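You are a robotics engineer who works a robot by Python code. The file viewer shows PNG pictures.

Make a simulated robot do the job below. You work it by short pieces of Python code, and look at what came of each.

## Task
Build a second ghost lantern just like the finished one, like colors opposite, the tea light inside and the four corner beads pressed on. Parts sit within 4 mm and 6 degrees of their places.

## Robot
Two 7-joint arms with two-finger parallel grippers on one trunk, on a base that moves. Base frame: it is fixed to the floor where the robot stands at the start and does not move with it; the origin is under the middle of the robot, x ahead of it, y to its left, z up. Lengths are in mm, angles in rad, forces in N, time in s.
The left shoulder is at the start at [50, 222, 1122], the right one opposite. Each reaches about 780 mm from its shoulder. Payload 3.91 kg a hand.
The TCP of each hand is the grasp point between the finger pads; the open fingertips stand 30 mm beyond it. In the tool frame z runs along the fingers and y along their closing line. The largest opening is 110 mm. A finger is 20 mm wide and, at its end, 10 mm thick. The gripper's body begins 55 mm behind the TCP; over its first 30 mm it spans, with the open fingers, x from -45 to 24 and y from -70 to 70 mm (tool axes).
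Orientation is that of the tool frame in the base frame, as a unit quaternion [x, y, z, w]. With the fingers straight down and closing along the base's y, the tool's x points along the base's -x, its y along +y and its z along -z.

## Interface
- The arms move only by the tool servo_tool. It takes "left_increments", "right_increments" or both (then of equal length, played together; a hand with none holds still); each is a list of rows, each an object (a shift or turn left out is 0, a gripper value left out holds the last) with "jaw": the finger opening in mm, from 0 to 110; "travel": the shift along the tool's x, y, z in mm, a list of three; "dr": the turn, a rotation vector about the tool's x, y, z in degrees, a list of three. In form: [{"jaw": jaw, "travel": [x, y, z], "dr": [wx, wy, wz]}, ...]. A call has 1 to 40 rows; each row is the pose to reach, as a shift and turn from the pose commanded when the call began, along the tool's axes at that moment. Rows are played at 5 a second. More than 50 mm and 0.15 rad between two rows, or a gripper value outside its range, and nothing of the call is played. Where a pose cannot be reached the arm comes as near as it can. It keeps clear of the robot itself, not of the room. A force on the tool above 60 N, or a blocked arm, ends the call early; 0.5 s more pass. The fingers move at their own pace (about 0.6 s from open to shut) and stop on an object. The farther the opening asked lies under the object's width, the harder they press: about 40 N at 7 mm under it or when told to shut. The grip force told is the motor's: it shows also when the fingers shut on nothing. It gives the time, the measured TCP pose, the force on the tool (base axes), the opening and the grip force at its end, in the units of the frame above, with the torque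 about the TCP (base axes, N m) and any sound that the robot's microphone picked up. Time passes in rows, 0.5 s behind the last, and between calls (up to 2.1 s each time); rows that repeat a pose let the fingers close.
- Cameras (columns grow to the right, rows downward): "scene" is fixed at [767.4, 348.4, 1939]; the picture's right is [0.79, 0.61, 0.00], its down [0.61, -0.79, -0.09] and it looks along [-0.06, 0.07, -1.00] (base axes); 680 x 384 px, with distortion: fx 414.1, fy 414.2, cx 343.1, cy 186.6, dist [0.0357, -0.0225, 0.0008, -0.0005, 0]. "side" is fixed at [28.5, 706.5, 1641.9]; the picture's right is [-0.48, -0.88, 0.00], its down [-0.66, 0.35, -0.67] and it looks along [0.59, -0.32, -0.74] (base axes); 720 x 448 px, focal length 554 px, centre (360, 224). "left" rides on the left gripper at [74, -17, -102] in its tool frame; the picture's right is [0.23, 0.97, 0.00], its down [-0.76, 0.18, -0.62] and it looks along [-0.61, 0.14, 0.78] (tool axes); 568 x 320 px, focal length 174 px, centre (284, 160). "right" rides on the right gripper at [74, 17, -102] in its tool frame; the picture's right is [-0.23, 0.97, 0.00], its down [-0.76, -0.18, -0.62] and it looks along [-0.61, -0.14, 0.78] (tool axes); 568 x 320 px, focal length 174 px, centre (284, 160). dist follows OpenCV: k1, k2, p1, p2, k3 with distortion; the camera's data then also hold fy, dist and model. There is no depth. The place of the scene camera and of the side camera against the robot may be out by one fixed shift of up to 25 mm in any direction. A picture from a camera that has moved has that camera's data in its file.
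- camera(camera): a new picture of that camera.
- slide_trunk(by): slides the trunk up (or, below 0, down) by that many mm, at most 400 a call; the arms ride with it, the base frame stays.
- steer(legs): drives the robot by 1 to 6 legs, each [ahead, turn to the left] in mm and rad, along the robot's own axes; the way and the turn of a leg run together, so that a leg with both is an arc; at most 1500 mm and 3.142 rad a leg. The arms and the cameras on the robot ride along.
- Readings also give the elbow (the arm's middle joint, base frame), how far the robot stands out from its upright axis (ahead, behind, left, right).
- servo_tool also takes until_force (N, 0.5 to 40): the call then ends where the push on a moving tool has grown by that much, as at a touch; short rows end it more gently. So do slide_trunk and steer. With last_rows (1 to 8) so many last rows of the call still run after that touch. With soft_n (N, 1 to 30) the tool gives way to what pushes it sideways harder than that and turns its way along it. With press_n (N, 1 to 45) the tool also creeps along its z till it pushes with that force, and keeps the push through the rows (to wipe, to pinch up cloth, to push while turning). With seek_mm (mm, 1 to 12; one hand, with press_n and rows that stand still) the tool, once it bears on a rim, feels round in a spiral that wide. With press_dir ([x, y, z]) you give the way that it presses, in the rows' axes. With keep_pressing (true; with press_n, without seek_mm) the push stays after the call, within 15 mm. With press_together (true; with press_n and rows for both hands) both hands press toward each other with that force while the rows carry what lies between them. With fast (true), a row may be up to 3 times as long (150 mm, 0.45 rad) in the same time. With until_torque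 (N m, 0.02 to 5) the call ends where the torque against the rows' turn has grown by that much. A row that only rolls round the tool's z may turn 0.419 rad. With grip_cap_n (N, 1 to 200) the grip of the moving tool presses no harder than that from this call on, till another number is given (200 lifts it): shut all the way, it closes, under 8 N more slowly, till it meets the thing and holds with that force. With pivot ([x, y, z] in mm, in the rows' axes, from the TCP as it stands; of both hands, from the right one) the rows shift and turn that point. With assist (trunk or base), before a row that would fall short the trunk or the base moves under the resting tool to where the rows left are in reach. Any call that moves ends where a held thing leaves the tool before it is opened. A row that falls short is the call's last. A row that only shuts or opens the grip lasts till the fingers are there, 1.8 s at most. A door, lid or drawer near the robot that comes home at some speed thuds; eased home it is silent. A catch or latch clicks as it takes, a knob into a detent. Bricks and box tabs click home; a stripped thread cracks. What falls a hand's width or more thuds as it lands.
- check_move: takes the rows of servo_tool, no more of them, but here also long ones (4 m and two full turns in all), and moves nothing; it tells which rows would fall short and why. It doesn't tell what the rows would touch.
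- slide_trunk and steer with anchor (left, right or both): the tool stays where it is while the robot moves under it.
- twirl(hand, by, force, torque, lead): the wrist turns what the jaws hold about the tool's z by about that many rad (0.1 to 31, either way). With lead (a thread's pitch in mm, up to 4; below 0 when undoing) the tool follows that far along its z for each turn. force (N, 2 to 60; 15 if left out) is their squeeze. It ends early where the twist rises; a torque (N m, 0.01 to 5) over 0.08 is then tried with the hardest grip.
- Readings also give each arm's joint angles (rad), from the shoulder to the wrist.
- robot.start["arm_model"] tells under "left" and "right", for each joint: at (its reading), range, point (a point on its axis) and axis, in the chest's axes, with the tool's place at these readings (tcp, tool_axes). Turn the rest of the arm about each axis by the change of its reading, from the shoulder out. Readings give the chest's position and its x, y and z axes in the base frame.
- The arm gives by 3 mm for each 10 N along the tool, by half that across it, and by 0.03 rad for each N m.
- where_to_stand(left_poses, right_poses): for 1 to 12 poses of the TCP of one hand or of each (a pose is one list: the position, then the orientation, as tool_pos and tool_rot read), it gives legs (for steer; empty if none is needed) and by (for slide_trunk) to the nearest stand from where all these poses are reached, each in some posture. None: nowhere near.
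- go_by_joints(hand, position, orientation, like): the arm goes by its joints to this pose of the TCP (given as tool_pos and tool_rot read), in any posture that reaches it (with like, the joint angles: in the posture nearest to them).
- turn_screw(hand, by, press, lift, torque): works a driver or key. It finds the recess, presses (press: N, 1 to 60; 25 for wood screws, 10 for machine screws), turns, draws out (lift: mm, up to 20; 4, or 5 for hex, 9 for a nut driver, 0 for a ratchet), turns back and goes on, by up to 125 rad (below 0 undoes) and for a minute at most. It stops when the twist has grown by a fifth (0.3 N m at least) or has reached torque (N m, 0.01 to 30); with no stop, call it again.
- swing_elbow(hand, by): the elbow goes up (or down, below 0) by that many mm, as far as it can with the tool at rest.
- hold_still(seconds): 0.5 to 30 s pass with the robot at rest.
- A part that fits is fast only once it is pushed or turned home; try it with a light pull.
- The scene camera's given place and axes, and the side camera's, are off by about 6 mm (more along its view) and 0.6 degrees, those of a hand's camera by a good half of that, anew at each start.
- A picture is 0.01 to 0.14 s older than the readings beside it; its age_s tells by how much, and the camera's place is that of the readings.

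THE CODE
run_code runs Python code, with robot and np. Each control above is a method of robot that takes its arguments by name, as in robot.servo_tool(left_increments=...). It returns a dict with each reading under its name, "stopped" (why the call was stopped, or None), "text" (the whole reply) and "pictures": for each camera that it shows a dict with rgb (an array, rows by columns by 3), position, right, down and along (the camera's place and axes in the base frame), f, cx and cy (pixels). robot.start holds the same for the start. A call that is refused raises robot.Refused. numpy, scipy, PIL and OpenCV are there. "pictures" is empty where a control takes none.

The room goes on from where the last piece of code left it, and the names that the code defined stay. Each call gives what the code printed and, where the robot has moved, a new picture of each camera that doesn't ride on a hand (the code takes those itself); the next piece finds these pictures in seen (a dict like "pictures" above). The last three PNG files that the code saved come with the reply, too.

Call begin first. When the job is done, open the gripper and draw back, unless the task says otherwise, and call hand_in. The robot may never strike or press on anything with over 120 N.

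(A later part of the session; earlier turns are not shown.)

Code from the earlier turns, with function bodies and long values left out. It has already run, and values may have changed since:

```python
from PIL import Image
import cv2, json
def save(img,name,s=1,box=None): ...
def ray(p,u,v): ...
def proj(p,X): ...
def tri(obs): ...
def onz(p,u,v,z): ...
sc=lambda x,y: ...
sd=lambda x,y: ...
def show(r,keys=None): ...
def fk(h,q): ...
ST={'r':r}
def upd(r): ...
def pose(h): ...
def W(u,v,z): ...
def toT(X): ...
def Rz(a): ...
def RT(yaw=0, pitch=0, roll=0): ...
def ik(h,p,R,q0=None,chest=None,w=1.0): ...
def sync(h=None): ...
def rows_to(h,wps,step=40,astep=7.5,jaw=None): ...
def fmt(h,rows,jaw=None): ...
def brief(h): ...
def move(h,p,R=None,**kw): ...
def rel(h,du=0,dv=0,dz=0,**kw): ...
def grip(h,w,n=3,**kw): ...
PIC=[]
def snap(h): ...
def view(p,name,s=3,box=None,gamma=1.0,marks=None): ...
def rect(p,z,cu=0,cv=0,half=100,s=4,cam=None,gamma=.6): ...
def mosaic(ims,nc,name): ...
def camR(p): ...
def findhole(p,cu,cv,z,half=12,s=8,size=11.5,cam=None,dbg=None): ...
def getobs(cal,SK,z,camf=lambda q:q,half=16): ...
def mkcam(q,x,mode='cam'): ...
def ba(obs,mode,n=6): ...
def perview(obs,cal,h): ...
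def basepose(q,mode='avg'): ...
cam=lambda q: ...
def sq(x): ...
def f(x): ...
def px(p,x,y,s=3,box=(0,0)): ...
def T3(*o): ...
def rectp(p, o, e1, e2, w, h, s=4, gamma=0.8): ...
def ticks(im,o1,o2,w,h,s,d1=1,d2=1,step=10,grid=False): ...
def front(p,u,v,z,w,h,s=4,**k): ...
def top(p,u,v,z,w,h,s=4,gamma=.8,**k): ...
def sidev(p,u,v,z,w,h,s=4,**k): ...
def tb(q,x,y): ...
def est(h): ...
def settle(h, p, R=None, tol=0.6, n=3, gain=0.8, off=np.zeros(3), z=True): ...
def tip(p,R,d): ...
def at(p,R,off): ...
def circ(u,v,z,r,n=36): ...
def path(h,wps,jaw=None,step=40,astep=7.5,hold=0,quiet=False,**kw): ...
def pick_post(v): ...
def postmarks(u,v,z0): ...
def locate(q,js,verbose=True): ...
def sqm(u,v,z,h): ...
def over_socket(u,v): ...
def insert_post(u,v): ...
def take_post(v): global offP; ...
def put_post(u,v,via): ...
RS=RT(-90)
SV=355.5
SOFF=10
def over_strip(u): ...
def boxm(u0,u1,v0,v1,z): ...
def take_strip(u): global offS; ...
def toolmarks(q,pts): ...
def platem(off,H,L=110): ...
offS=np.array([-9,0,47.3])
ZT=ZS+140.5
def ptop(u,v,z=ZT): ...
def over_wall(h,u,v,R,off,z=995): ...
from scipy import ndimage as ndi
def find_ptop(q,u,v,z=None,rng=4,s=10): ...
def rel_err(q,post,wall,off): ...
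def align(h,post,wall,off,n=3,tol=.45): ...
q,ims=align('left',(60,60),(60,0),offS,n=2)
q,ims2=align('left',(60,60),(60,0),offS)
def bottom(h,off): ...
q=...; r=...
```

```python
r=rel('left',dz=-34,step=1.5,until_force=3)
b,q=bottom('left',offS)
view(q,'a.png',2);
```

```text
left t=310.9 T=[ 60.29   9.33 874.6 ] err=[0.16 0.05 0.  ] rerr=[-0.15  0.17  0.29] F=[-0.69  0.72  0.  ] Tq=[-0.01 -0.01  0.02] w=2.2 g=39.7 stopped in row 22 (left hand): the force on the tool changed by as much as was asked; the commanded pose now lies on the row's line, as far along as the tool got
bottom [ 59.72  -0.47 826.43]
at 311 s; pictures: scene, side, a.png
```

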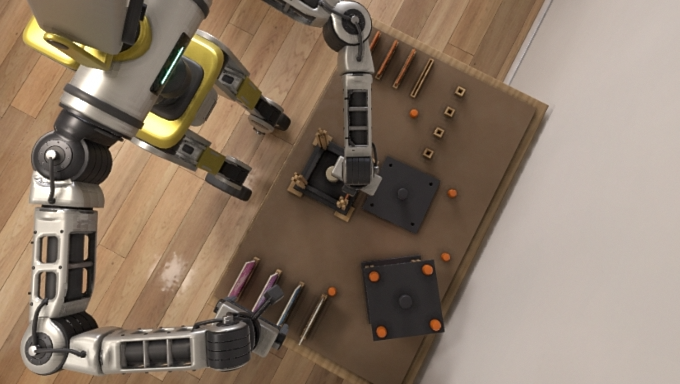

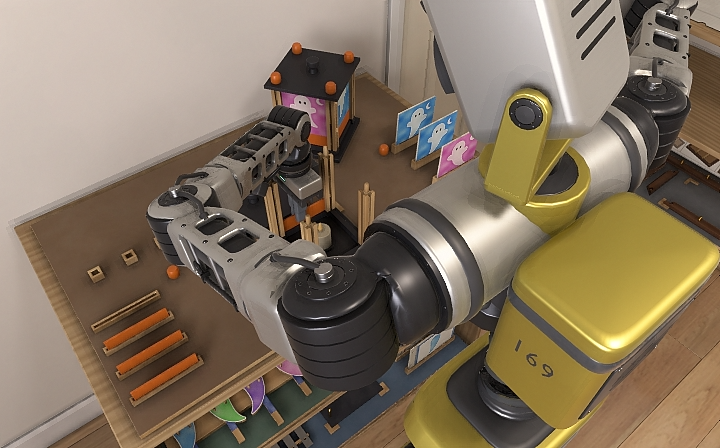

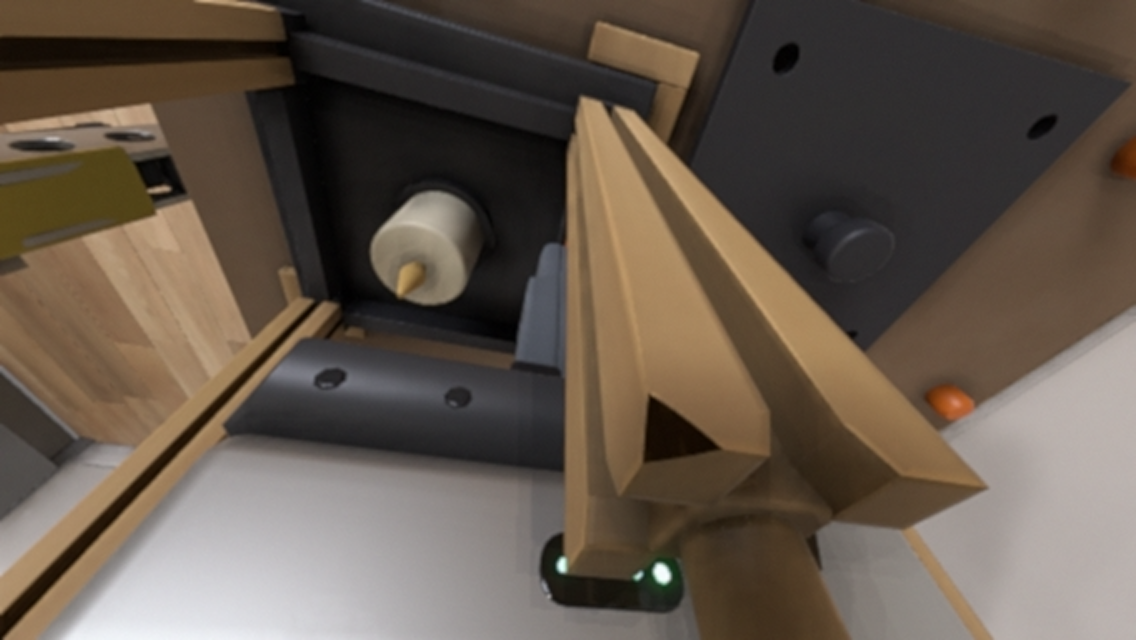

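```python
grip('left',20,n=4)
rel('left',dz=170,step=12,until_force=4)
q=snap('left')
view(q,'a.png',5,(160,0,400,190),gamma=.8);
```

```text
left t=312.1 T=[ 60.31   9.43 874.6 ] err=[0.18 0.15 0.  ] rerr=[-0.14  0.34  0.29] F=[-0.05  0.92 -0.3 ] Tq=[0.   0.03 0.  ] w=20.2 g=0.0 
left t=319.3 T=[  61.53    8.83 1042.1 ] err=[ 1.39 -0.45 -2.5 ] rerr=[-0.15  0.17  0.29] F=[-0.25 -0.26  1.  ] Tq=[ 0.01  0.04 -0.02] w=20.2 g=0.0
at 319 s; pictures: scene, side, a.png
```

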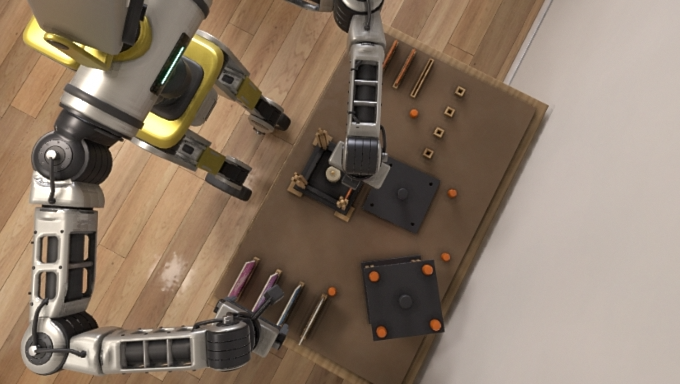

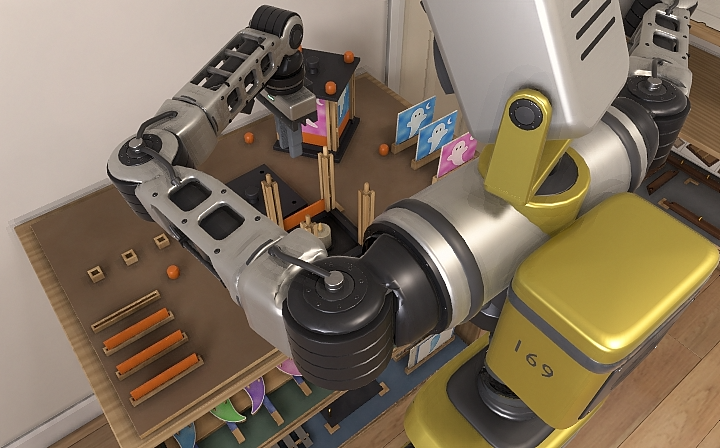

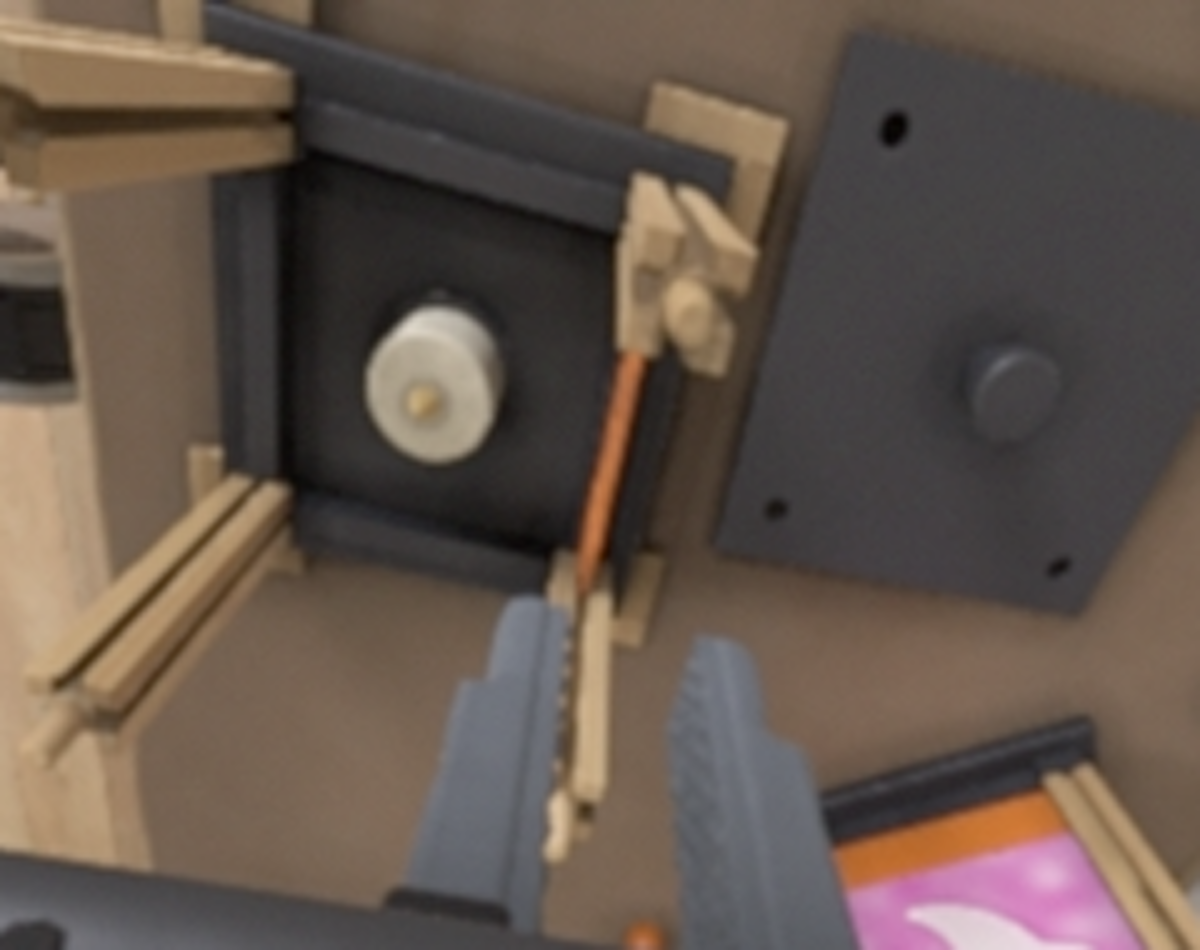

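```python
def toolrect(q,z,x0,x1,y0,y1,s=10):
    p_,R_=basepose(q);xs=x0+(np.arange(int((x1-x0)*s))+.5)/s;ys=y0+(np.arange(int((y1-y0)*s))+.5)/s
    xx,yy=np.meshgrid(xs,ys);X=p_+np.stack([xx.ravel(),yy.ravel(),np.full(xx.size,z)],1)@R_.T
    m=proj(cam(q),X).astype(np.float32).reshape(len(ys),len(xs),2)
    return cv2.remap(q['rgb'],m[...,0],m[...,1],cv2.INTER_CUBIC),xs,ys
def strip_end(q,z):
    im,xs,ys=toolrect(q,z,30,55,-8,8);a=im.astype(float);o=a[...,0]-1.35*a[...,1]
    prof=o[(ys>-1.2)&(ys<1.2)].mean(0);hi=np.median(prof[xs<38]);lo=np.median(prof[xs>50])
    k=np.where(prof>(hi+lo)/2)[0].max();return xs[k],im
ref=[p for p in PIC if p['hand']=='left' and p['w']<3 and abs(toT(p['tp'])[2]-1042)<3]
print([round(strip_end(p,47.3)[0],2) for p in ref])
def get_strip(u):
    global offS
    path('left',[(W(u,250,1050),RS),(W(u,SV+SOFF,1000),RS)],quiet=True)
    q=over_strip(u);i0=top(q,u,SV,831,140,40,5)
    r=move('left',W(u,SV+SOFF,849.5),RS,step=5,until_force=4);assert not r['stopped']
    settle('left',W(u,SV+SOFF,849.5))
    grip('left',0,n=5,grip_cap_n=40);assert 1<ST['r']['left_width']<5
    e,Re,qg=est('left');offS=Re.T@(W(u,SV,801)-e);print(offS);offS[1]=0
    rel('left',dz=10,step=2.5,quiet=True);rel('left',dz=50,step=12,hold=1)
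    return i0
SOFF=10.5
i0=get_strip(35)
R0_=RT(0)
path('left',[(W(35,300,1075),RS),(W(0,100,1075),R0_)],quiet=True)
q=over_wall('left',0,-60,R0_,offS)
x,im=strip_end(q,offS[2]);print('end',x,'centre',x-54.25)
d,i1=rel_err(q,(-60,-60),(0,-60),offS)
Image.fromarray(i0).save('a.png');Image.fromarray(i1).save('b.png')
view(q,'c.png',6,(220,20,360,190),marks=np.vstack([toolmarks(q,platem(offS,30,108.5)),proj(cam(q),ptop(-60,-60))]));
```

```text
[np.float64(46.15), np.float64(45.85), np.float64(45.95), np.float64(45.95), np.float64(45.95)]
left t=323.7 T=[ 36.89 366.5  884.3 ] err=[ 1.89  0.5  -0.7 ] rerr=[ 0.15 -0.17  0.29] F=[-0.27  1.46 -0.3 ] Tq=[0.   0.   0.04] w=26.5 g=0.1 
settled 0 miss [-0.16  0.1   0.46]
left t=325.8 T=[ 34.21 367.45 849.3 ] err=[-0.79  1.45 -0.2 ] rerr=[ 0.15 -0.17  0.29] F=[ 0.07  0.39 -0.3 ] Tq=[-0.02  0.01 -0.02] w=26.5 g=0.0 
settled 2 miss [ 0.02 -0.29  0.75]
left t=328.2 T=[ 35.69 365.99 847.9 ] err=[ 0.05 -1.45 -2.75] rerr=[ 0.16 -0.01  0.29] F=[-1.27 -0.3   0.3 ] Tq=[-0.    0.06 -0.02] w=2.3 g=40.3 
[-10.94   0.21  47.83]
left t=330.8 T=[ 37.04 368.   911.  ] err=[1.39 0.56 0.35] rerr=[ 0.15 -0.17  0.29] F=[ 0.05 -0.31  0.1 ] Tq=[ 0.01 -0.   -0.03] w=2.3 g=40.3 
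left t=336.7 T=[  -7.63  -59.64 1042.8 ] err=[ 3.31  0.36 -0.03] rerr=[-0.01 -0.11 -0.19] F=[-0.16  0.23 -0.7 ] Tq=[-0.02 -0.04  0.01] w=2.3 g=40.2 
settled 1 miss [ 0.13 -0.46 -0.28]
end 45.65 centre -8.600000000000001
post seen [-60.4 -59.4] plate [ -0.63 -59.53 995.26] needs [0.23 0.13]
at 337 s; pictures: scene, side, a.png, b.png, c.png
```

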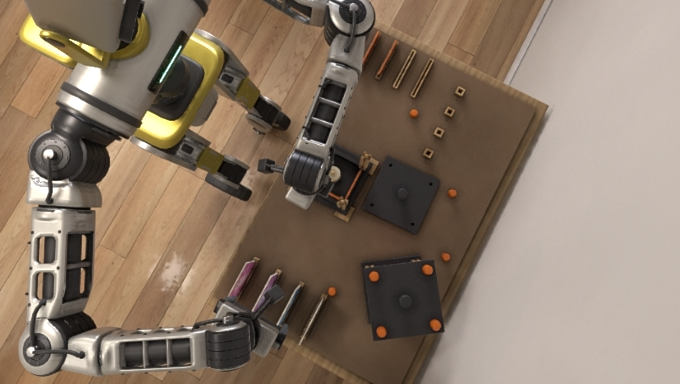

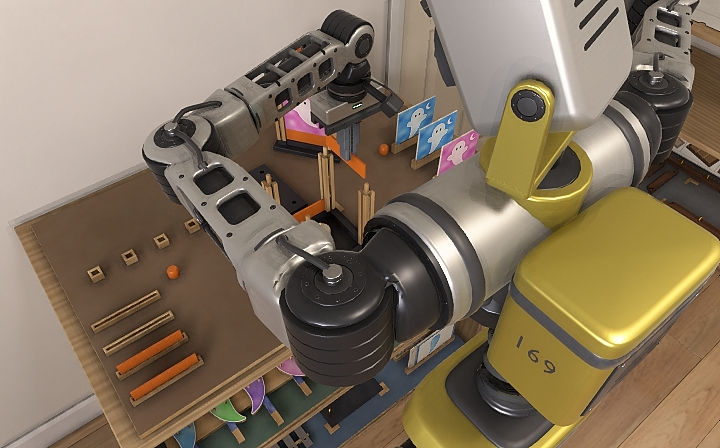

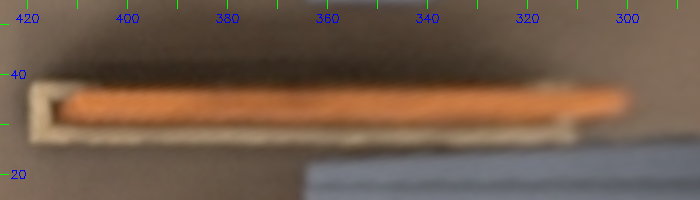

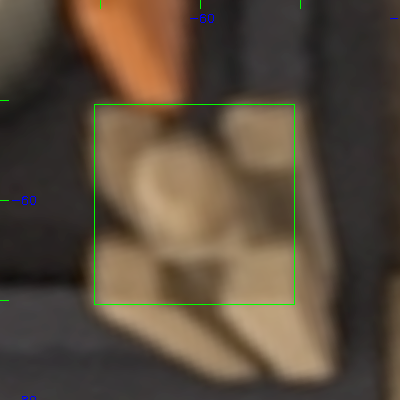

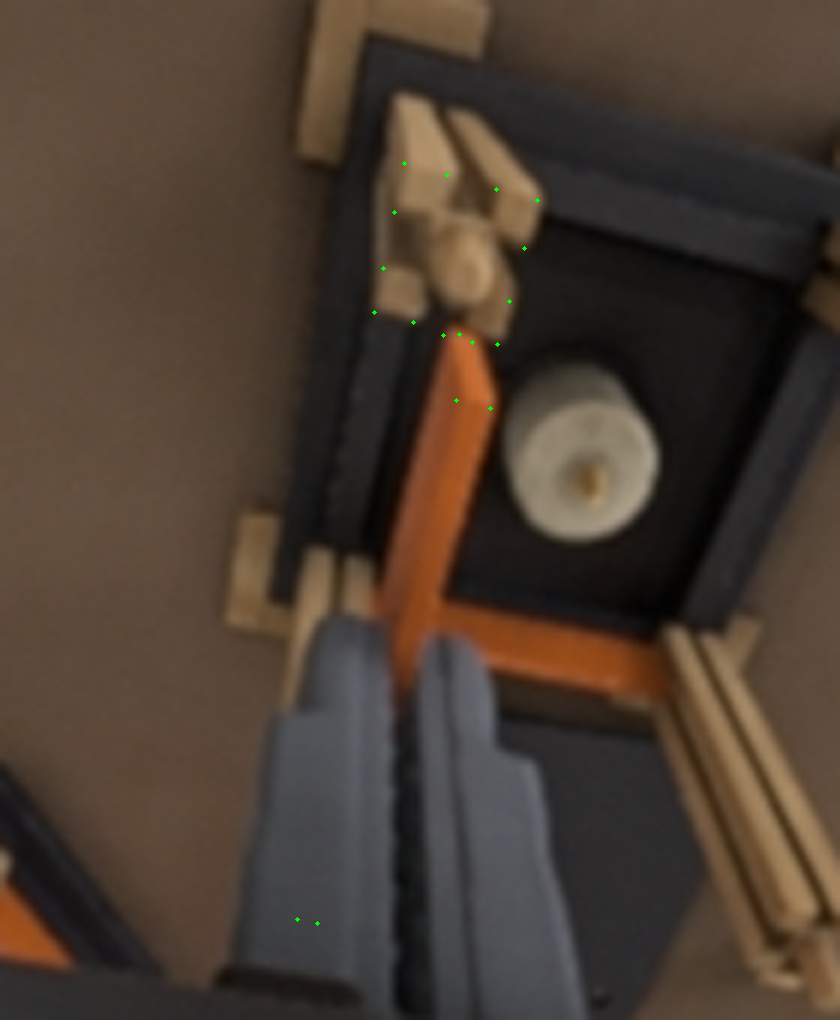

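```python
def feed(h,post,wall,off,zend,first=21):
    q,ims=align(h,post,wall,off,n=2,tol=.6)
    r=rel(h,dz=-first,step=3,until_force=2.5)
    if r['stopped']: return 'blocked at pegs',ims
    q,ims2=align(h,post,wall,off);ims+=ims2
    r=rel(h,dz=-24,step=1.5,until_force=3);b,q=bottom(h,off)
    if r['stopped']: return 'blocked at mouth',ims
    while b[2]>zend+22:
        F=np.array(ST['r'][h+'_contact_force'])
        dz=min(50,b[2]-zend-15)
        r=rel(h,dz=-dz,step=3,until_force=4);b,q=bottom(h,off)
        if r['stopped']: return 'blocked on way',ims
    r=rel(h,dz=-(b[2]-zend+7),step=1.5,until_force=3);b,q=bottom(h,off)
    if not r['stopped'] or abs(b[2]-zend)>3: return 'odd end',ims
    return 'ok',ims
offS[0]=-9.4
res,ims=feed('left',(-60,-60),(0,-60),offS,827.2);print(res)
mosaic(ims,4,'a.png')
if res=='ok':
    grip('left',20,n=4);rel('left',dz=170,step=12,until_force=4)
q=snap('left');view(q,'b.png',5,(160,0,400,190),gamma=.8);
```

```text
post seen [-60.4 -59.4] plate [ -2.17 -59.53 995.26] needs [1.77 0.13]
post seen [-60.  -59.3] plate [ -1.76 -59.48 995.14] needs [1.76 0.18]
post seen [-60.2 -59.6] plate [ -0.07 -59.75 995.  ] needs [-0.13  0.15]
left t=340.4 T=[ -10.08  -59.74 1020.6 ] err=[ 0.64 -0.46 -1.42] rerr=[ 0.1  -0.12  0.15] F=[-0.23 -0.16  0.9 ] Tq=[ 0.01 -0.    0.04] w=2.3 g=40.0 
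post seen [-59.8 -59.8] plate [ -0.69 -59.93 973.37] needs [0.89 0.13]
post seen [-60.3 -59.6] plate [  0.34 -60.01 974.19] needs [-0.64  0.41]
post seen [-59.2 -60.2] plate [ -0.15 -60.22 974.25] needs [0.95 0.02]
post seen [-59.  -60.2] plate [  0.07 -60.18 974.19] needs [ 0.93 -0.02]
left t=346.0 T=[ -9.43 -57.62 997.4 ] err=[ 0.34  1.22 -0.62] rerr=[ 0.1  -0.12  0.15] F=[-0.1   0.02  0.6 ] Tq=[ 0.01 -0.02  0.01] w=2.3 g=39.7 
bottom [ -0.75 -58.32 949.67]
left t=349.8 T=[ -8.36 -57.89 948.3 ] err=[1.41 0.94 0.28] rerr=[ 0.1  -0.24  0.15] F=[ 0.33 -0.46 -0.7 ] Tq=[-0.01 -0.01  0.01] w=2.3 g=40.3 
bottom [  0.39 -58.39 900.24]
left t=353.5 T=[-10.16 -59.62 897.  ] err=[-0.39 -0.79 -1.02] rerr=[ 0.1  -0.12  0.15] F=[ 0.02 -0.51  0.2 ] Tq=[-0.03 -0.01  0.02] w=2.3 g=39.1 
bottom [ -0.57 -59.56 849.06]
left t=357.4 T=[ -8.42 -60.11 874.6 ] err=[ 1.35 -1.28  0.  ] rerr=[ 0.1  -0.12  0.15] F=[-0.15  0.33  0.5 ] Tq=[ 0.01  0.04 -0.04] w=2.3 g=40.1 stopped in row 17 (left hand): the force on the tool changed by as much as was asked; the commanded pose now lies on the row's line, as far along as the tool got
bottom [  0.8  -60.42 827.63]
ok
left t=358.6 T=[ -8.4  -60.01 874.6 ] err=[ 1.37 -1.18  0.  ] rerr=[ 0.1  -0.12  0.15] F=[ 0.31 -0.56  0.8 ] Tq=[ 0.01 -0.01  0.  ] w=20.3 g=0.1 
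left t=365.8 T=[  -8.62  -59.47 1044.9 ] err=[ 1.15 -0.64  0.3 ] rerr=[-0.01 -0.11  0.15] F=[-0.89 -1.07 -1.2 ] Tq=[0.   0.02 0.  ] w=20.3 g=0.0
at 366 s; pictures: scene, side, a.png, b.png
```

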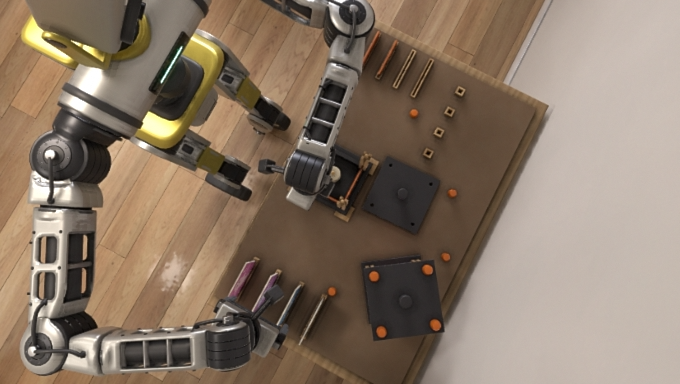

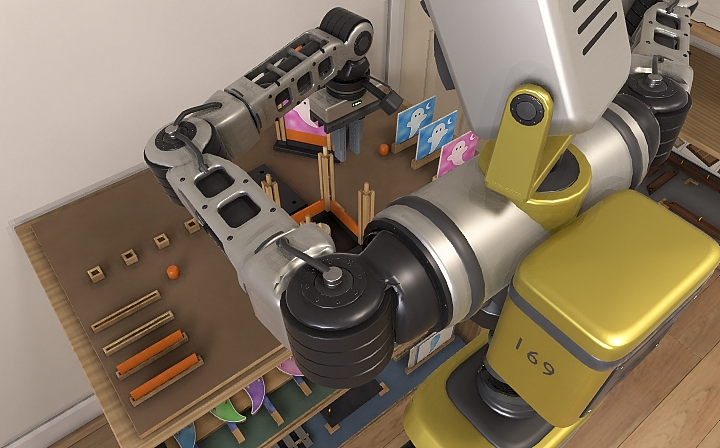

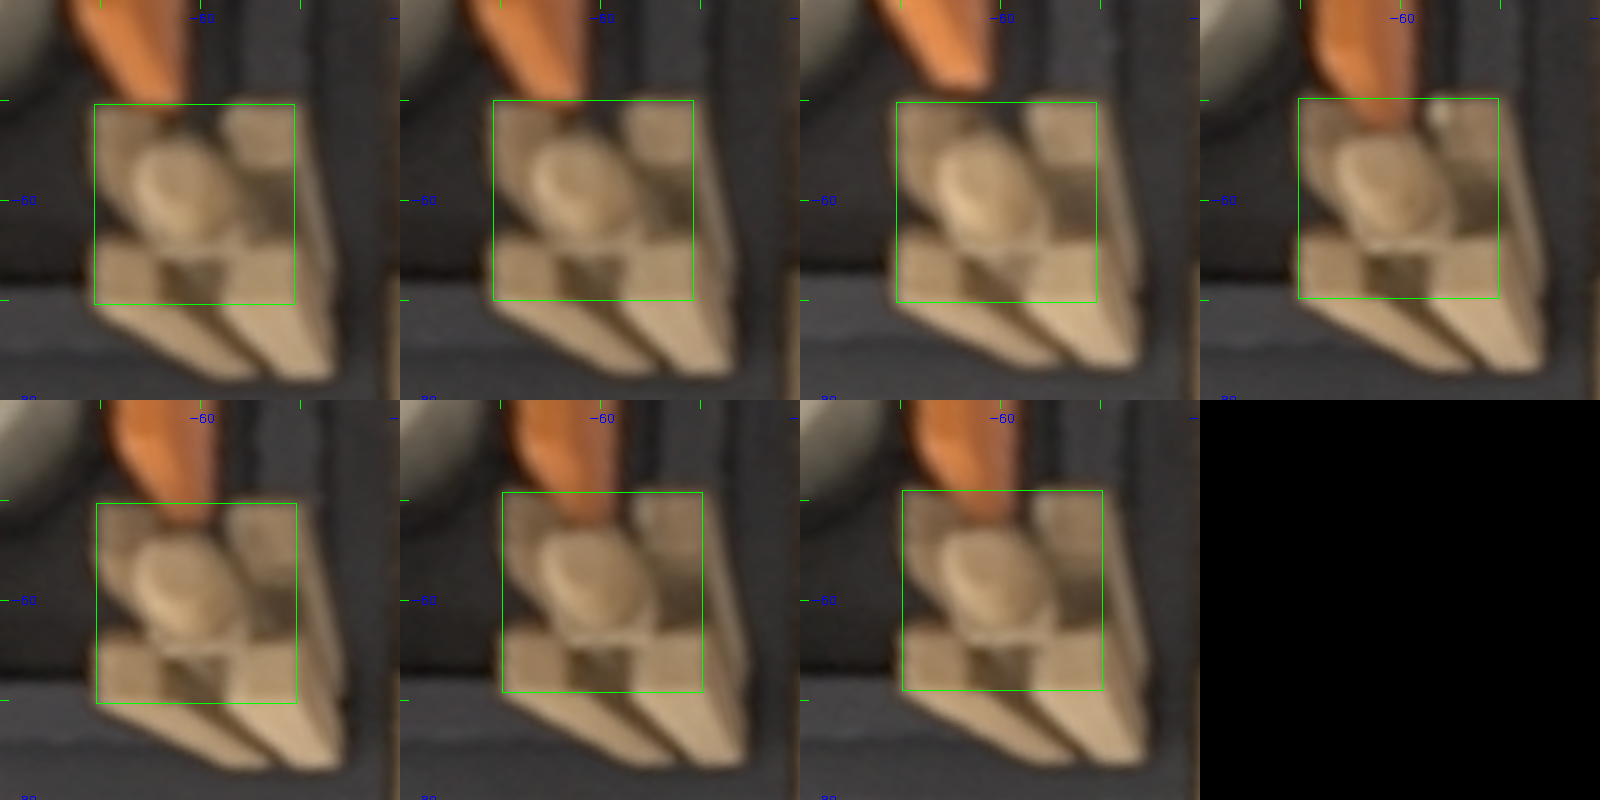

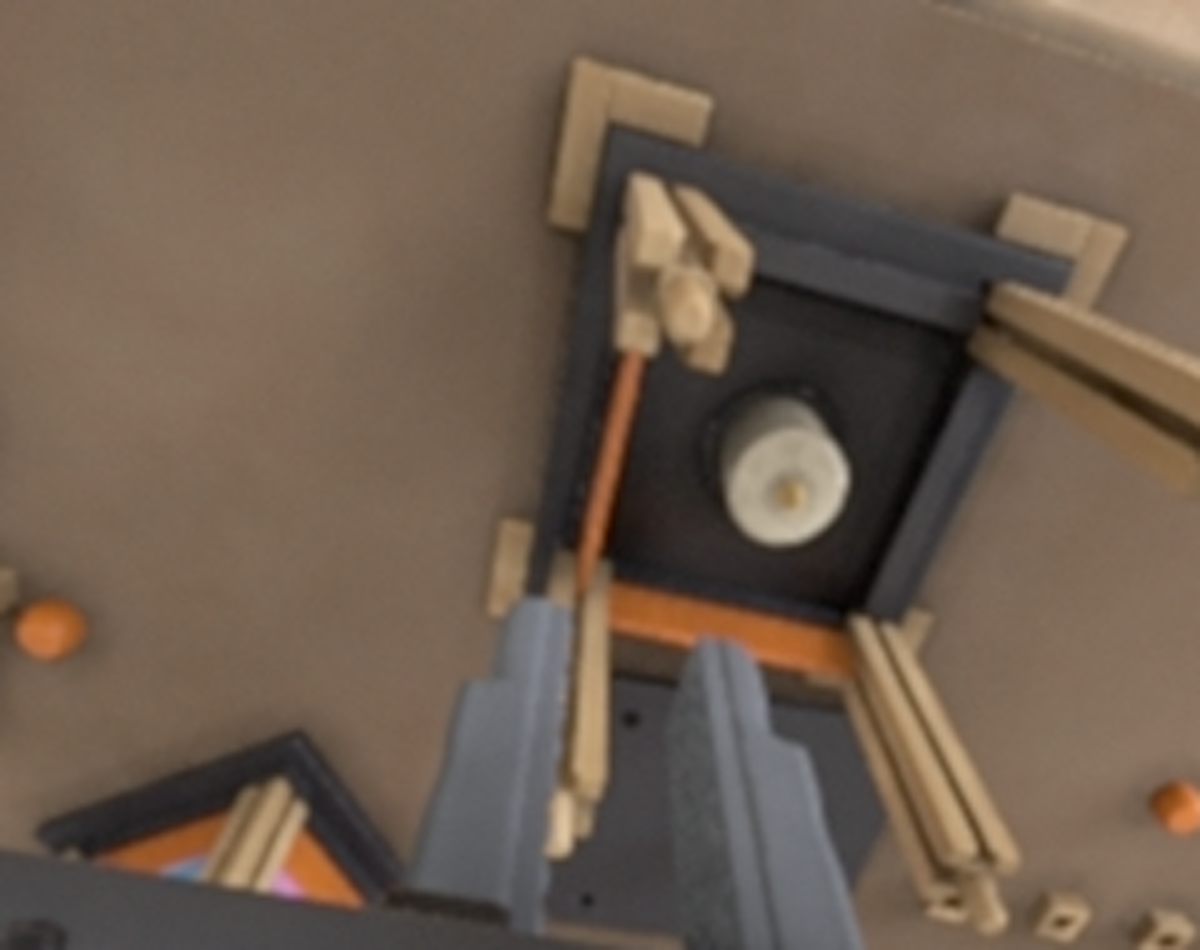

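```python
def strip_job(u,wall,post,R):
    move('left',W(0,120,1060),RT(-45),quiet=True)
    i0=get_strip(u)
    path('left',[(W(u,300,1075),RS),(W(wall[0],wall[1]+60,1075),R)],quiet=True)
    q=over_wall('left',*wall,R,offS)
    x,im=strip_end(q,offS[2]);c=x-54.95;print('pose says',offS[0],'picture says',c)
    assert abs(c-offS[0])<2.5
    offS[0]=.8*c+.2*offS[0]
    res,ims=feed('left',post,wall,offS,827.2);print(res)
    mosaic(ims,4,'a.png')
    if res=='ok':
        grip('left',20,n=4);rel('left',dz=170,step=12,until_force=4)
    q=snap('left');view(q,'b.png',5,(160,0,400,190),gamma=.8)
SOFF=11.5
strip_job(-20,(0,60),(-60,60),R0_)
```

```text
left t=371.9 T=[-19.86 365.92 885.8 ] err=[ 0.14 -1.08  0.8 ] rerr=[-0.01 -0.16  0.04] F=[-0.58  0.2  -0.5 ] Tq=[-0.01 -0.02 -0.02] w=26.2 g=0.2 
settled 2 miss [-0.3  -0.09  0.25]
left t=375.2 T=[-19.6 367.5 852. ] err=[0.4 0.5 2.5] rerr=[-0.01 -0.16  0.04] F=[-0.18  0.74  0.4 ] Tq=[ 0.01 -0.    0.  ] w=26.2 g=0.0 
settled 2 miss [-0.1   0.26 -0.02]
left t=377.6 T=[-18.96 367.09 848.9 ] err=[ 0.6  -0.15  0.26] rerr=[-0.01 -0.16  0.13] F=[-0.41 -0.64 -0.5 ] Tq=[-0.03  0.02  0.04] w=2.5 g=39.9 
[-11.23  -0.2   48.67]
left t=380.1 T=[-19.93 367.35 908.5 ] err=[-0.37  0.11 -0.14] rerr=[-0.01 -0.16  0.13] F=[-0.13 -0.18 -0.8 ] Tq=[-0.01  0.02  0.03] w=2.5 g=40.3 
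left t=385.3 T=[ -11.65   57.99 1042.5 ] err=[-0.41 -2.01 -1.17] rerr=[ 0.1  -0.12 -0.19] F=[ 0.28 -0.15  0.2 ] Tq=[-0.01  0.01 -0.02] w=2.5 g=39.9 
settled 2 miss [-0.55 -0.92 -0.29]
pose says -11.234300986004571 picture says -11.200000000000003
post seen [-60.1  60.7] plate [  0.42  60.97 995.24] needs [-0.52 -0.27]
left t=388.7 T=[  -9.5    61.79 1022.7 ] err=[ 1.71  0.62 -0.02] rerr=[ 0.12  0.1  -0.3 ] F=[ 0.43 -0.48  0.5 ] Tq=[-0.02  0.01 -0.01] w=2.5 g=40.2 
post seen [-60.   60.3] plate [  0.58  61.51 974.07] needs [-0.58 -1.21]
post seen [-60.   59.8] plate [  0.34  59.76 974.24] needs [-0.34  0.04]
left t=392.9 T=[-11.39  60.17 998.8 ] err=[ 0.28 -0.02  0.08] rerr=[ 0.11 -0.01 -0.19] F=[-0.58  0.8  -0.9 ] Tq=[-0.02  0.02  0.01] w=2.5 g=40.2 
bottom [ -0.22  59.51 950.42]
left t=396.7 T=[-11.14  59.83 947.2 ] err=[ 0.53 -0.37 -1.52] rerr=[ 0.11 -0.01 -0.07] F=[-0.58  0.2   0.5 ] Tq=[-0.   -0.01 -0.04] w=2.5 g=39.7 
bottom [  0.32  59.08 898.78]
left t=400.5 T=[-10.7   60.06 897.9 ] err=[ 0.97 -0.14 -0.82] rerr=[ 0.24  0.1  -0.07] F=[-0.99  0.16 -0.9 ] Tq=[-0.   -0.02  0.03] w=2.5 g=40.2 
bottom [  0.12  59.37 850.03]
left t=401.4 T=[ -9.2   59.31 891.8 ] err=[ 2.47 -0.89  0.91] rerr=[ 0.24  0.1  -0.07] F=[-0.79  0.13  0.2 ] Tq=[ 0.01 -0.01  0.01] w=2.5 g=39.7 
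bottom [  1.13  59.8  843.08]
left t=404.8 T=[-12.    58.96 874.4 ] err=[-0.33 -1.24  0.  ] rerr=[ 0.24  0.1  -0.07] F=[-0.71  0.02  1.5 ] Tq=[-0.   -0.02  0.02] w=2.5 g=39.9 stopped in row 14 (left hand): the force on the tool changed by as much as was asked; the commanded pose now lies on the row's line, as far along as the tool got
bottom [ -0.6   58.73 826.7 ]
ok
left t=405.9 T=[-11.9   58.94 874.5 ] err=[-0.23 -1.26  0.1 ] rerr=[ 0.24  0.1  -0.07] F=[-0.16  0.23 -0.6 ] Tq=[ 0.02 -0.04  0.05] w=20.2 g=0.1 
left t=413.1 T=[  -9.97   58.93 1045.  ] err=[ 1.69 -1.27  0.6 ] rerr=[ 0.24  0.1  -0.07] F=[-0.62 -0.1  -0.1 ] Tq=[0.   0.01 0.  ] w=20.2 g=0.1
at 413 s; pictures: scene, side, a.png, b.png
```

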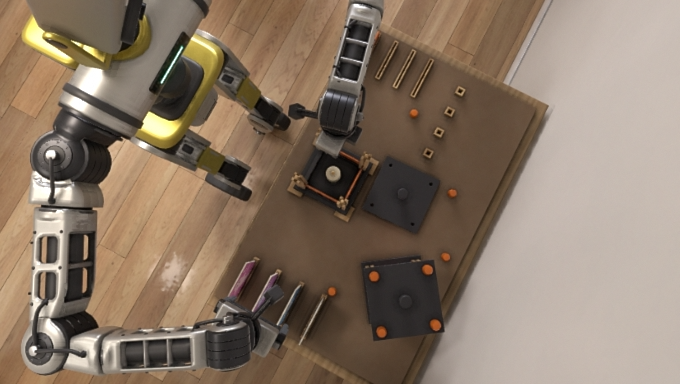

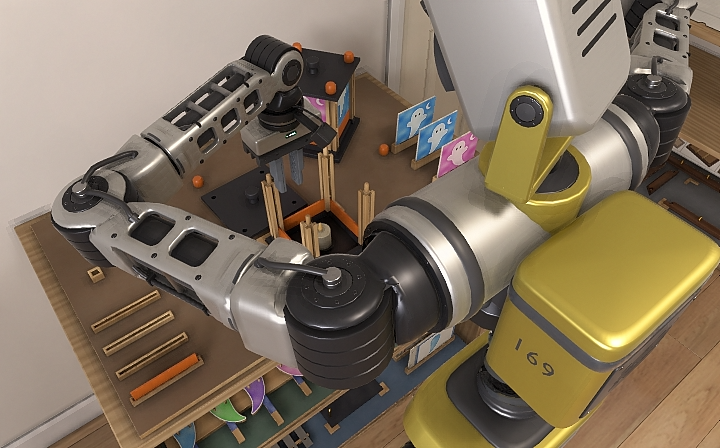

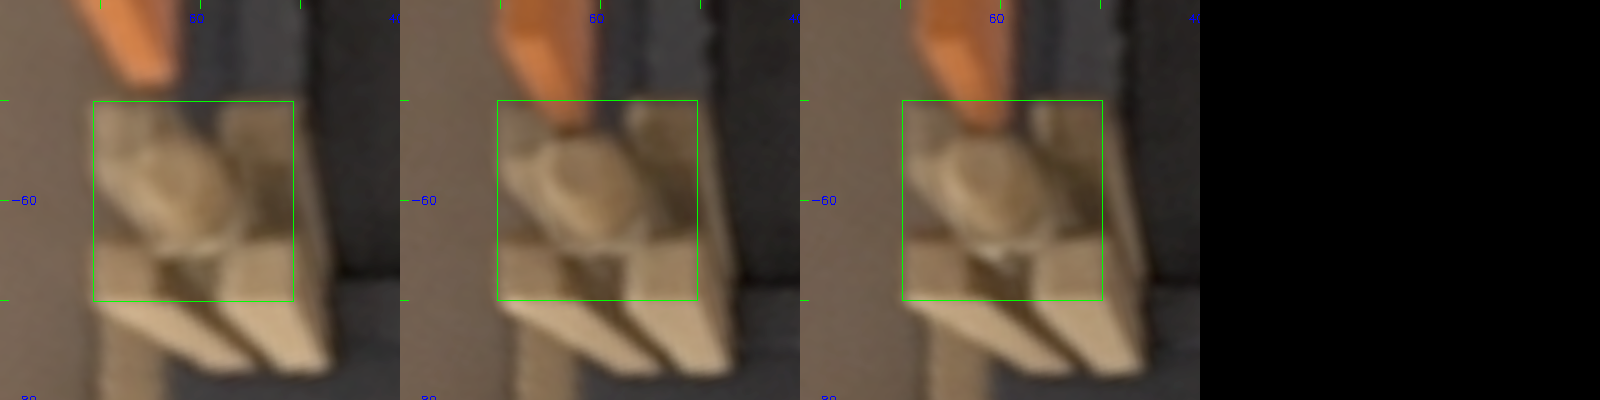

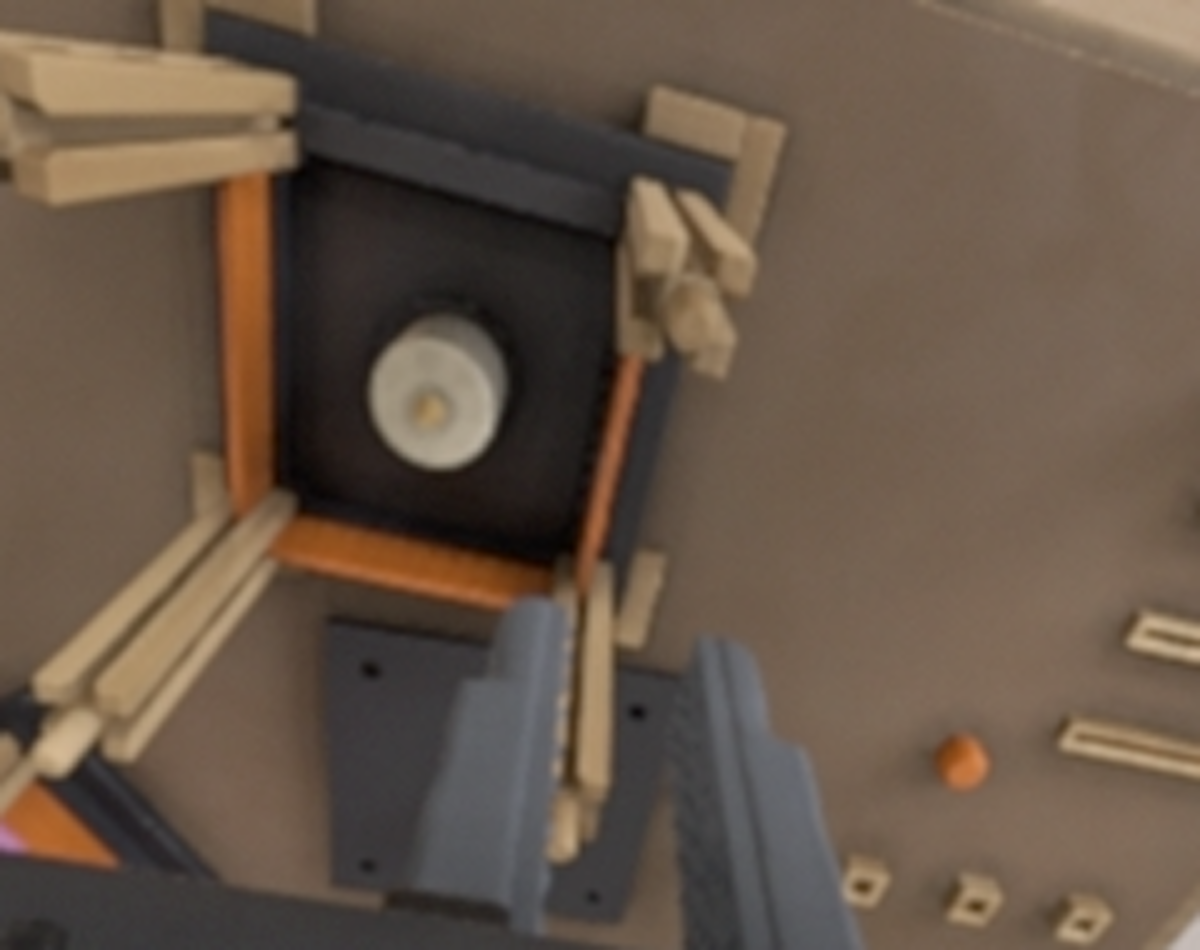

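```python
strip_job(-75,(-60,0),(-60,60),RS)
```

```text
left t=419.1 T=[-76.33 367.63 883.4 ] err=[-1.33  0.63 -1.6 ] rerr=[0.01 0.16 0.13] F=[0.36 0.95 0.2 ] Tq=[ 0.02 -0.   -0.05] w=26.5 g=0.0 
settled 1 miss [ 0.17 -0.3  -1.42]
left t=421.7 T=[-74.24 366.18 850.3 ] err=[ 0.76 -0.82  0.8 ] rerr=[0.01 0.16 0.13] F=[ 0.74  0.18 -0.3 ] Tq=[-0.01  0.01  0.03] w=26.5 g=0.1 
settled 2 miss [-0.04  0.03 -0.69]
left t=424.5 T=[-74.97 367.31 850.  ] err=[ 0.66 -0.75  0.23] rerr=[0.01 0.16 0.13] F=[ 0.48 -0.18 -0.1 ] Tq=[-0.   -0.01  0.  ] w=2.4 g=39.6 
[-11.61   0.17  49.06]
left t=427.0 T=[-74.21 367.59 910.5 ] err=[ 1.42 -0.47  0.73] rerr=[0.01 0.16 0.13] F=[ 0.31 -0.56  0.1 ] Tq=[-0.   -0.02  0.02] w=2.4 g=40.1 
left t=431.2 T=[ -59.24   10.9  1043.5 ] err=[ 0.76 -0.71 -0.56] rerr=[0.01 0.16 0.13] F=[ 0.03  0.81 -0.4 ] Tq=[0. 0. 0.] w=2.4 g=40.1 
settled 2 miss [ 0.29  0.39 -1.13]
pose says -11.609666580293432 picture says -10.900000000000006
post seen [-60.2  58.9] plate [-60.5    0.16 995.83] needs [ 0.3  -1.26]
post seen [-60.8  59.3] plate [-60.37  -0.88 994.91] needs [-0.43  0.18]
left t=435.2 T=[ -60.14    9.73 1021.8 ] err=[ 0.93 -0.4  -0.86] rerr=[0.17 0.15 0.13] F=[-0.67  0.21 -0.7 ] Tq=[0.01 0.01 0.01] w=2.4 g=40.4 
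post seen [-59.9  59.6] plate [-61.26  -1.35 972.61] needs [1.36 0.95]
post seen [-60.3  59.5] plate [-60.23  -1.02 972.86] needs [-0.07  0.52]
post seen [-59.8  59.3] plate [-60.91  -0.07 974.1 ] needs [ 1.11 -0.63]
post seen [-59.8  59.3] plate [-59.33  -0.64 973.48] needs [-0.47 -0.06]
left t=440.8 T=[-57.58   9.92 999.7 ] err=[ 1.58 -0.89  1.04] rerr=[0.17 0.15 0.13] F=[0.15 0.28 0.  ] Tq=[0.01 0.01 0.03] w=2.4 g=39.4 
bottom [-58.68  -1.02 950.28]
left t=444.6 T=[-57.8   10.46 949.7 ] err=[ 1.36 -0.35  1.04] rerr=[0.17 0.15 0.13] F=[ 0.   -0.61  0.6 ] Tq=[-0.   -0.01  0.01] w=2.4 g=39.8 
bottom [-58.66  -0.74 900.85]
left t=448.4 T=[-58.73   9.7  899.8 ] err=[ 0.43 -1.11  1.14] rerr=[0.17 0.15 0.13] F=[ 0.05 -0.31  0.7 ] Tq=[-0.02 -0.02  0.  ] w=2.4 g=39.8 
bottom [-59.07  -1.65 850.01]
left t=449.4 T=[-57.86  10.67 890.2 ] err=[ 1.3  -0.14 -0.65] rerr=[0.17 0.15 0.13] F=[-0.2   0.64  0.1 ] Tq=[-0.01 -0.02  0.  ] w=2.4 g=39.9 
bottom [-58.7   -0.08 841.64]
left t=452.6 T=[-58.8   10.52 875.9 ] err=[ 0.36 -0.29  0.  ] rerr=[0.17 0.15 0.13] F=[-0.03  1.02  1.1 ] Tq=[0.04 0.04 0.01] w=2.4 g=39.9 stopped in row 13 (left hand): the force on the tool changed by as much as was asked; the commanded pose now lies on the row's line, as far along as the tool got
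bottom [-59.22  -0.87 827.01]
ok
left t=453.8 T=[-58.81  10.43 875.9 ] err=[ 0.34 -0.38  0.  ] rerr=[0.17 0.15 0.13] F=[0.61 0.   0.3 ] Tq=[-0.03  0.    0.02] w=20.3 g=0.1 
left t=461.1 T=[ -58.9    10.54 1046.2 ] err=[ 0.26 -0.27  0.3 ] rerr=[0.17 0.15 0.13] F=[-1.14  0.49  0.3 ] Tq=[ 0.02 -0.01 -0.01] w=20.3 g=0.1
at 461 s; pictures: scene, side, a.png, b.png
```

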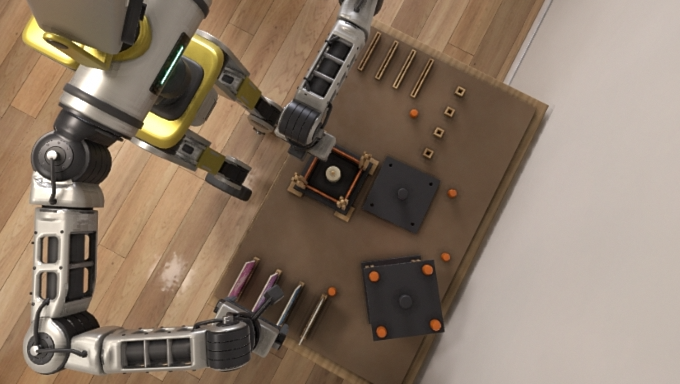

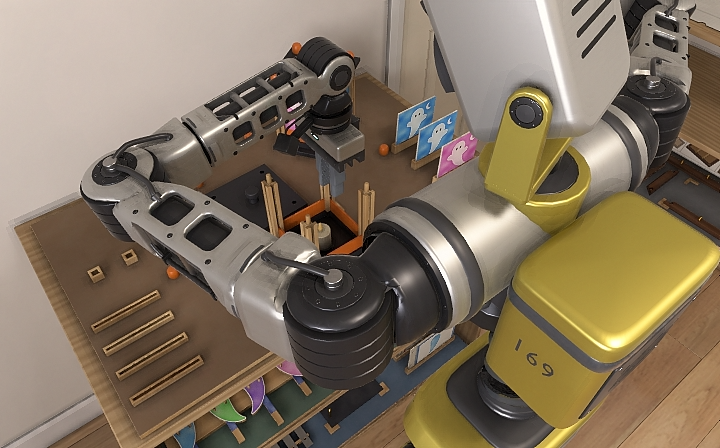

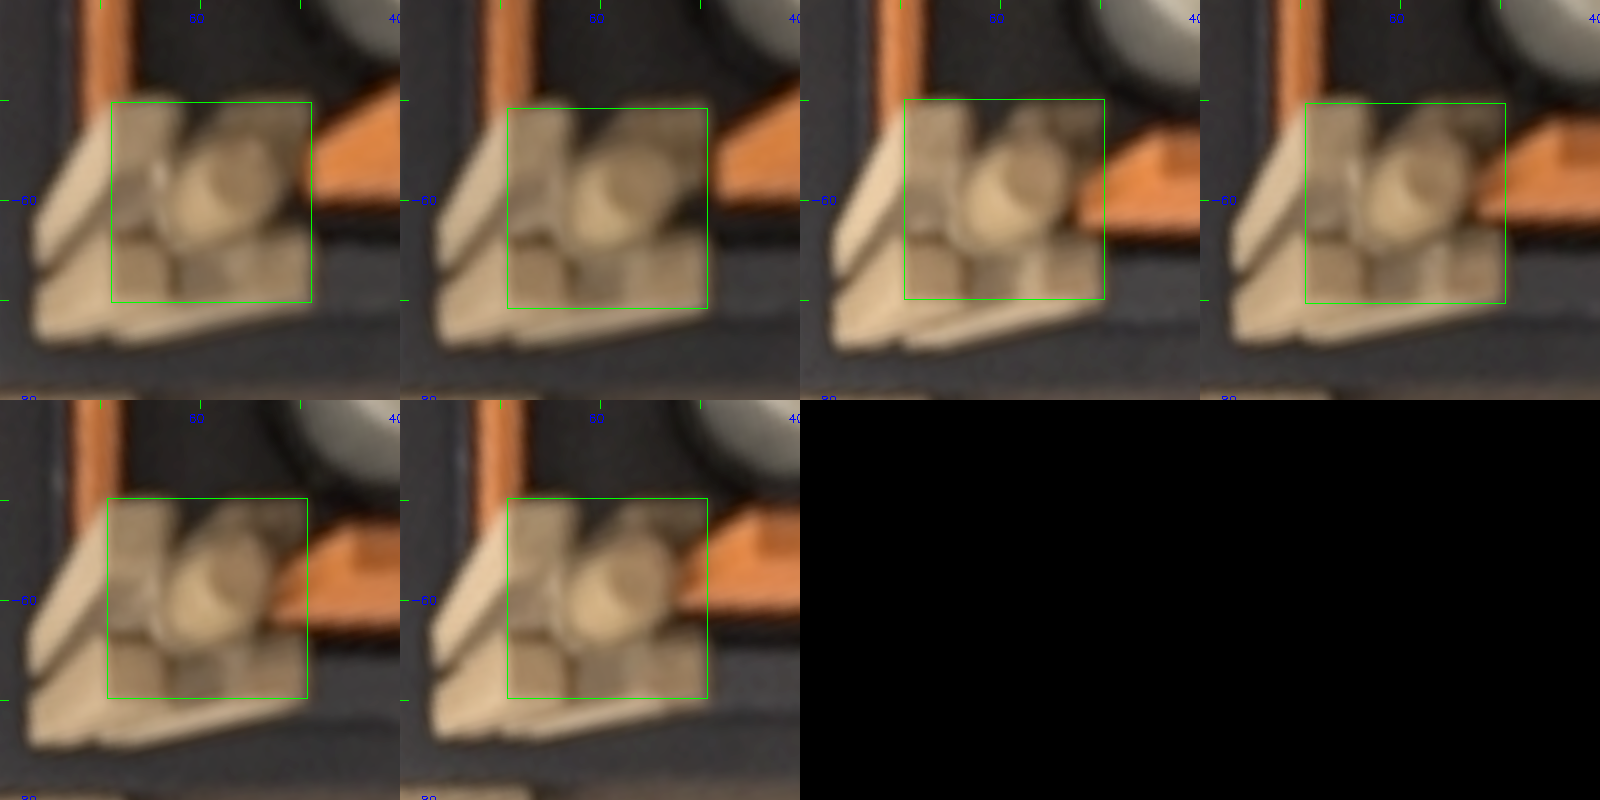

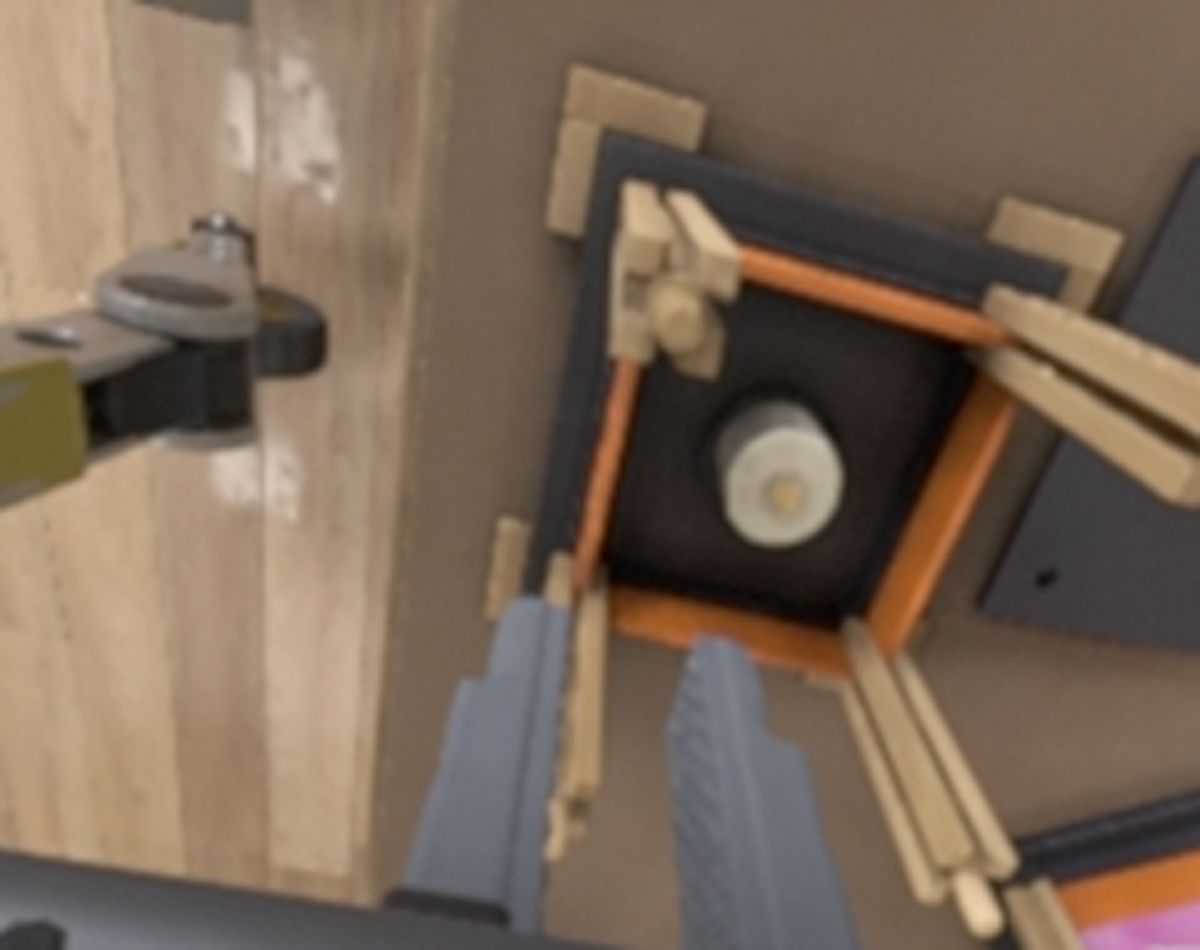

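```python
path('left',[(W(-40,120,1070),RS),(W(-20,340,1070),RT(-30))],quiet=True)
move('right',W(-40,-340,985),RS,hold=3,jaw=70);e1_=snap('right')
move('right',W(80,-340,985),RS,hold=3);e2_=snap('right')
path('right',[(W(30,-340,1030),RT(-45)),(W(30,-335,1000),RT(0))],hold=3);e3_=snap('right')
mosaic([top(q,28,-350,911,150,260,3.6) for q in (e1_,e2_,e3_)],3,'a.png')
view(e3_,'b.png',3);
```

```text
right t=465.1 T=[ -39.38 -340.71  986.7 ] err=[ 0.62 -0.71  1.7 ] rerr=[ 0.   -0.   -0.12] F=[ 0.2  -0.03 -0.5 ] Tq=[ 0.05 -0.01  0.03] w=70.0 g=0.1 
right t=466.4 T=[  79.11 -339.98  984.  ] err=[-0.89  0.02 -1.  ] rerr=[ 0.1   0.24 -0.19] F=[-0.18  0.74  0.1 ] Tq=[ 0.01 -0.02  0.01] w=70.0 g=0.1 
right t=469.5 T=[  30.05 -336.35 1000.7 ] err=[ 0.05 -1.35  0.7 ] rerr=[ 0.12  0.1  -0.07] F=[ 0.13  0.18 -0.1 ] Tq=[ 0.02 -0.01 -0.02] w=70.0 g=0.1
at 470 s; pictures: scene, side, a.png, b.png
```

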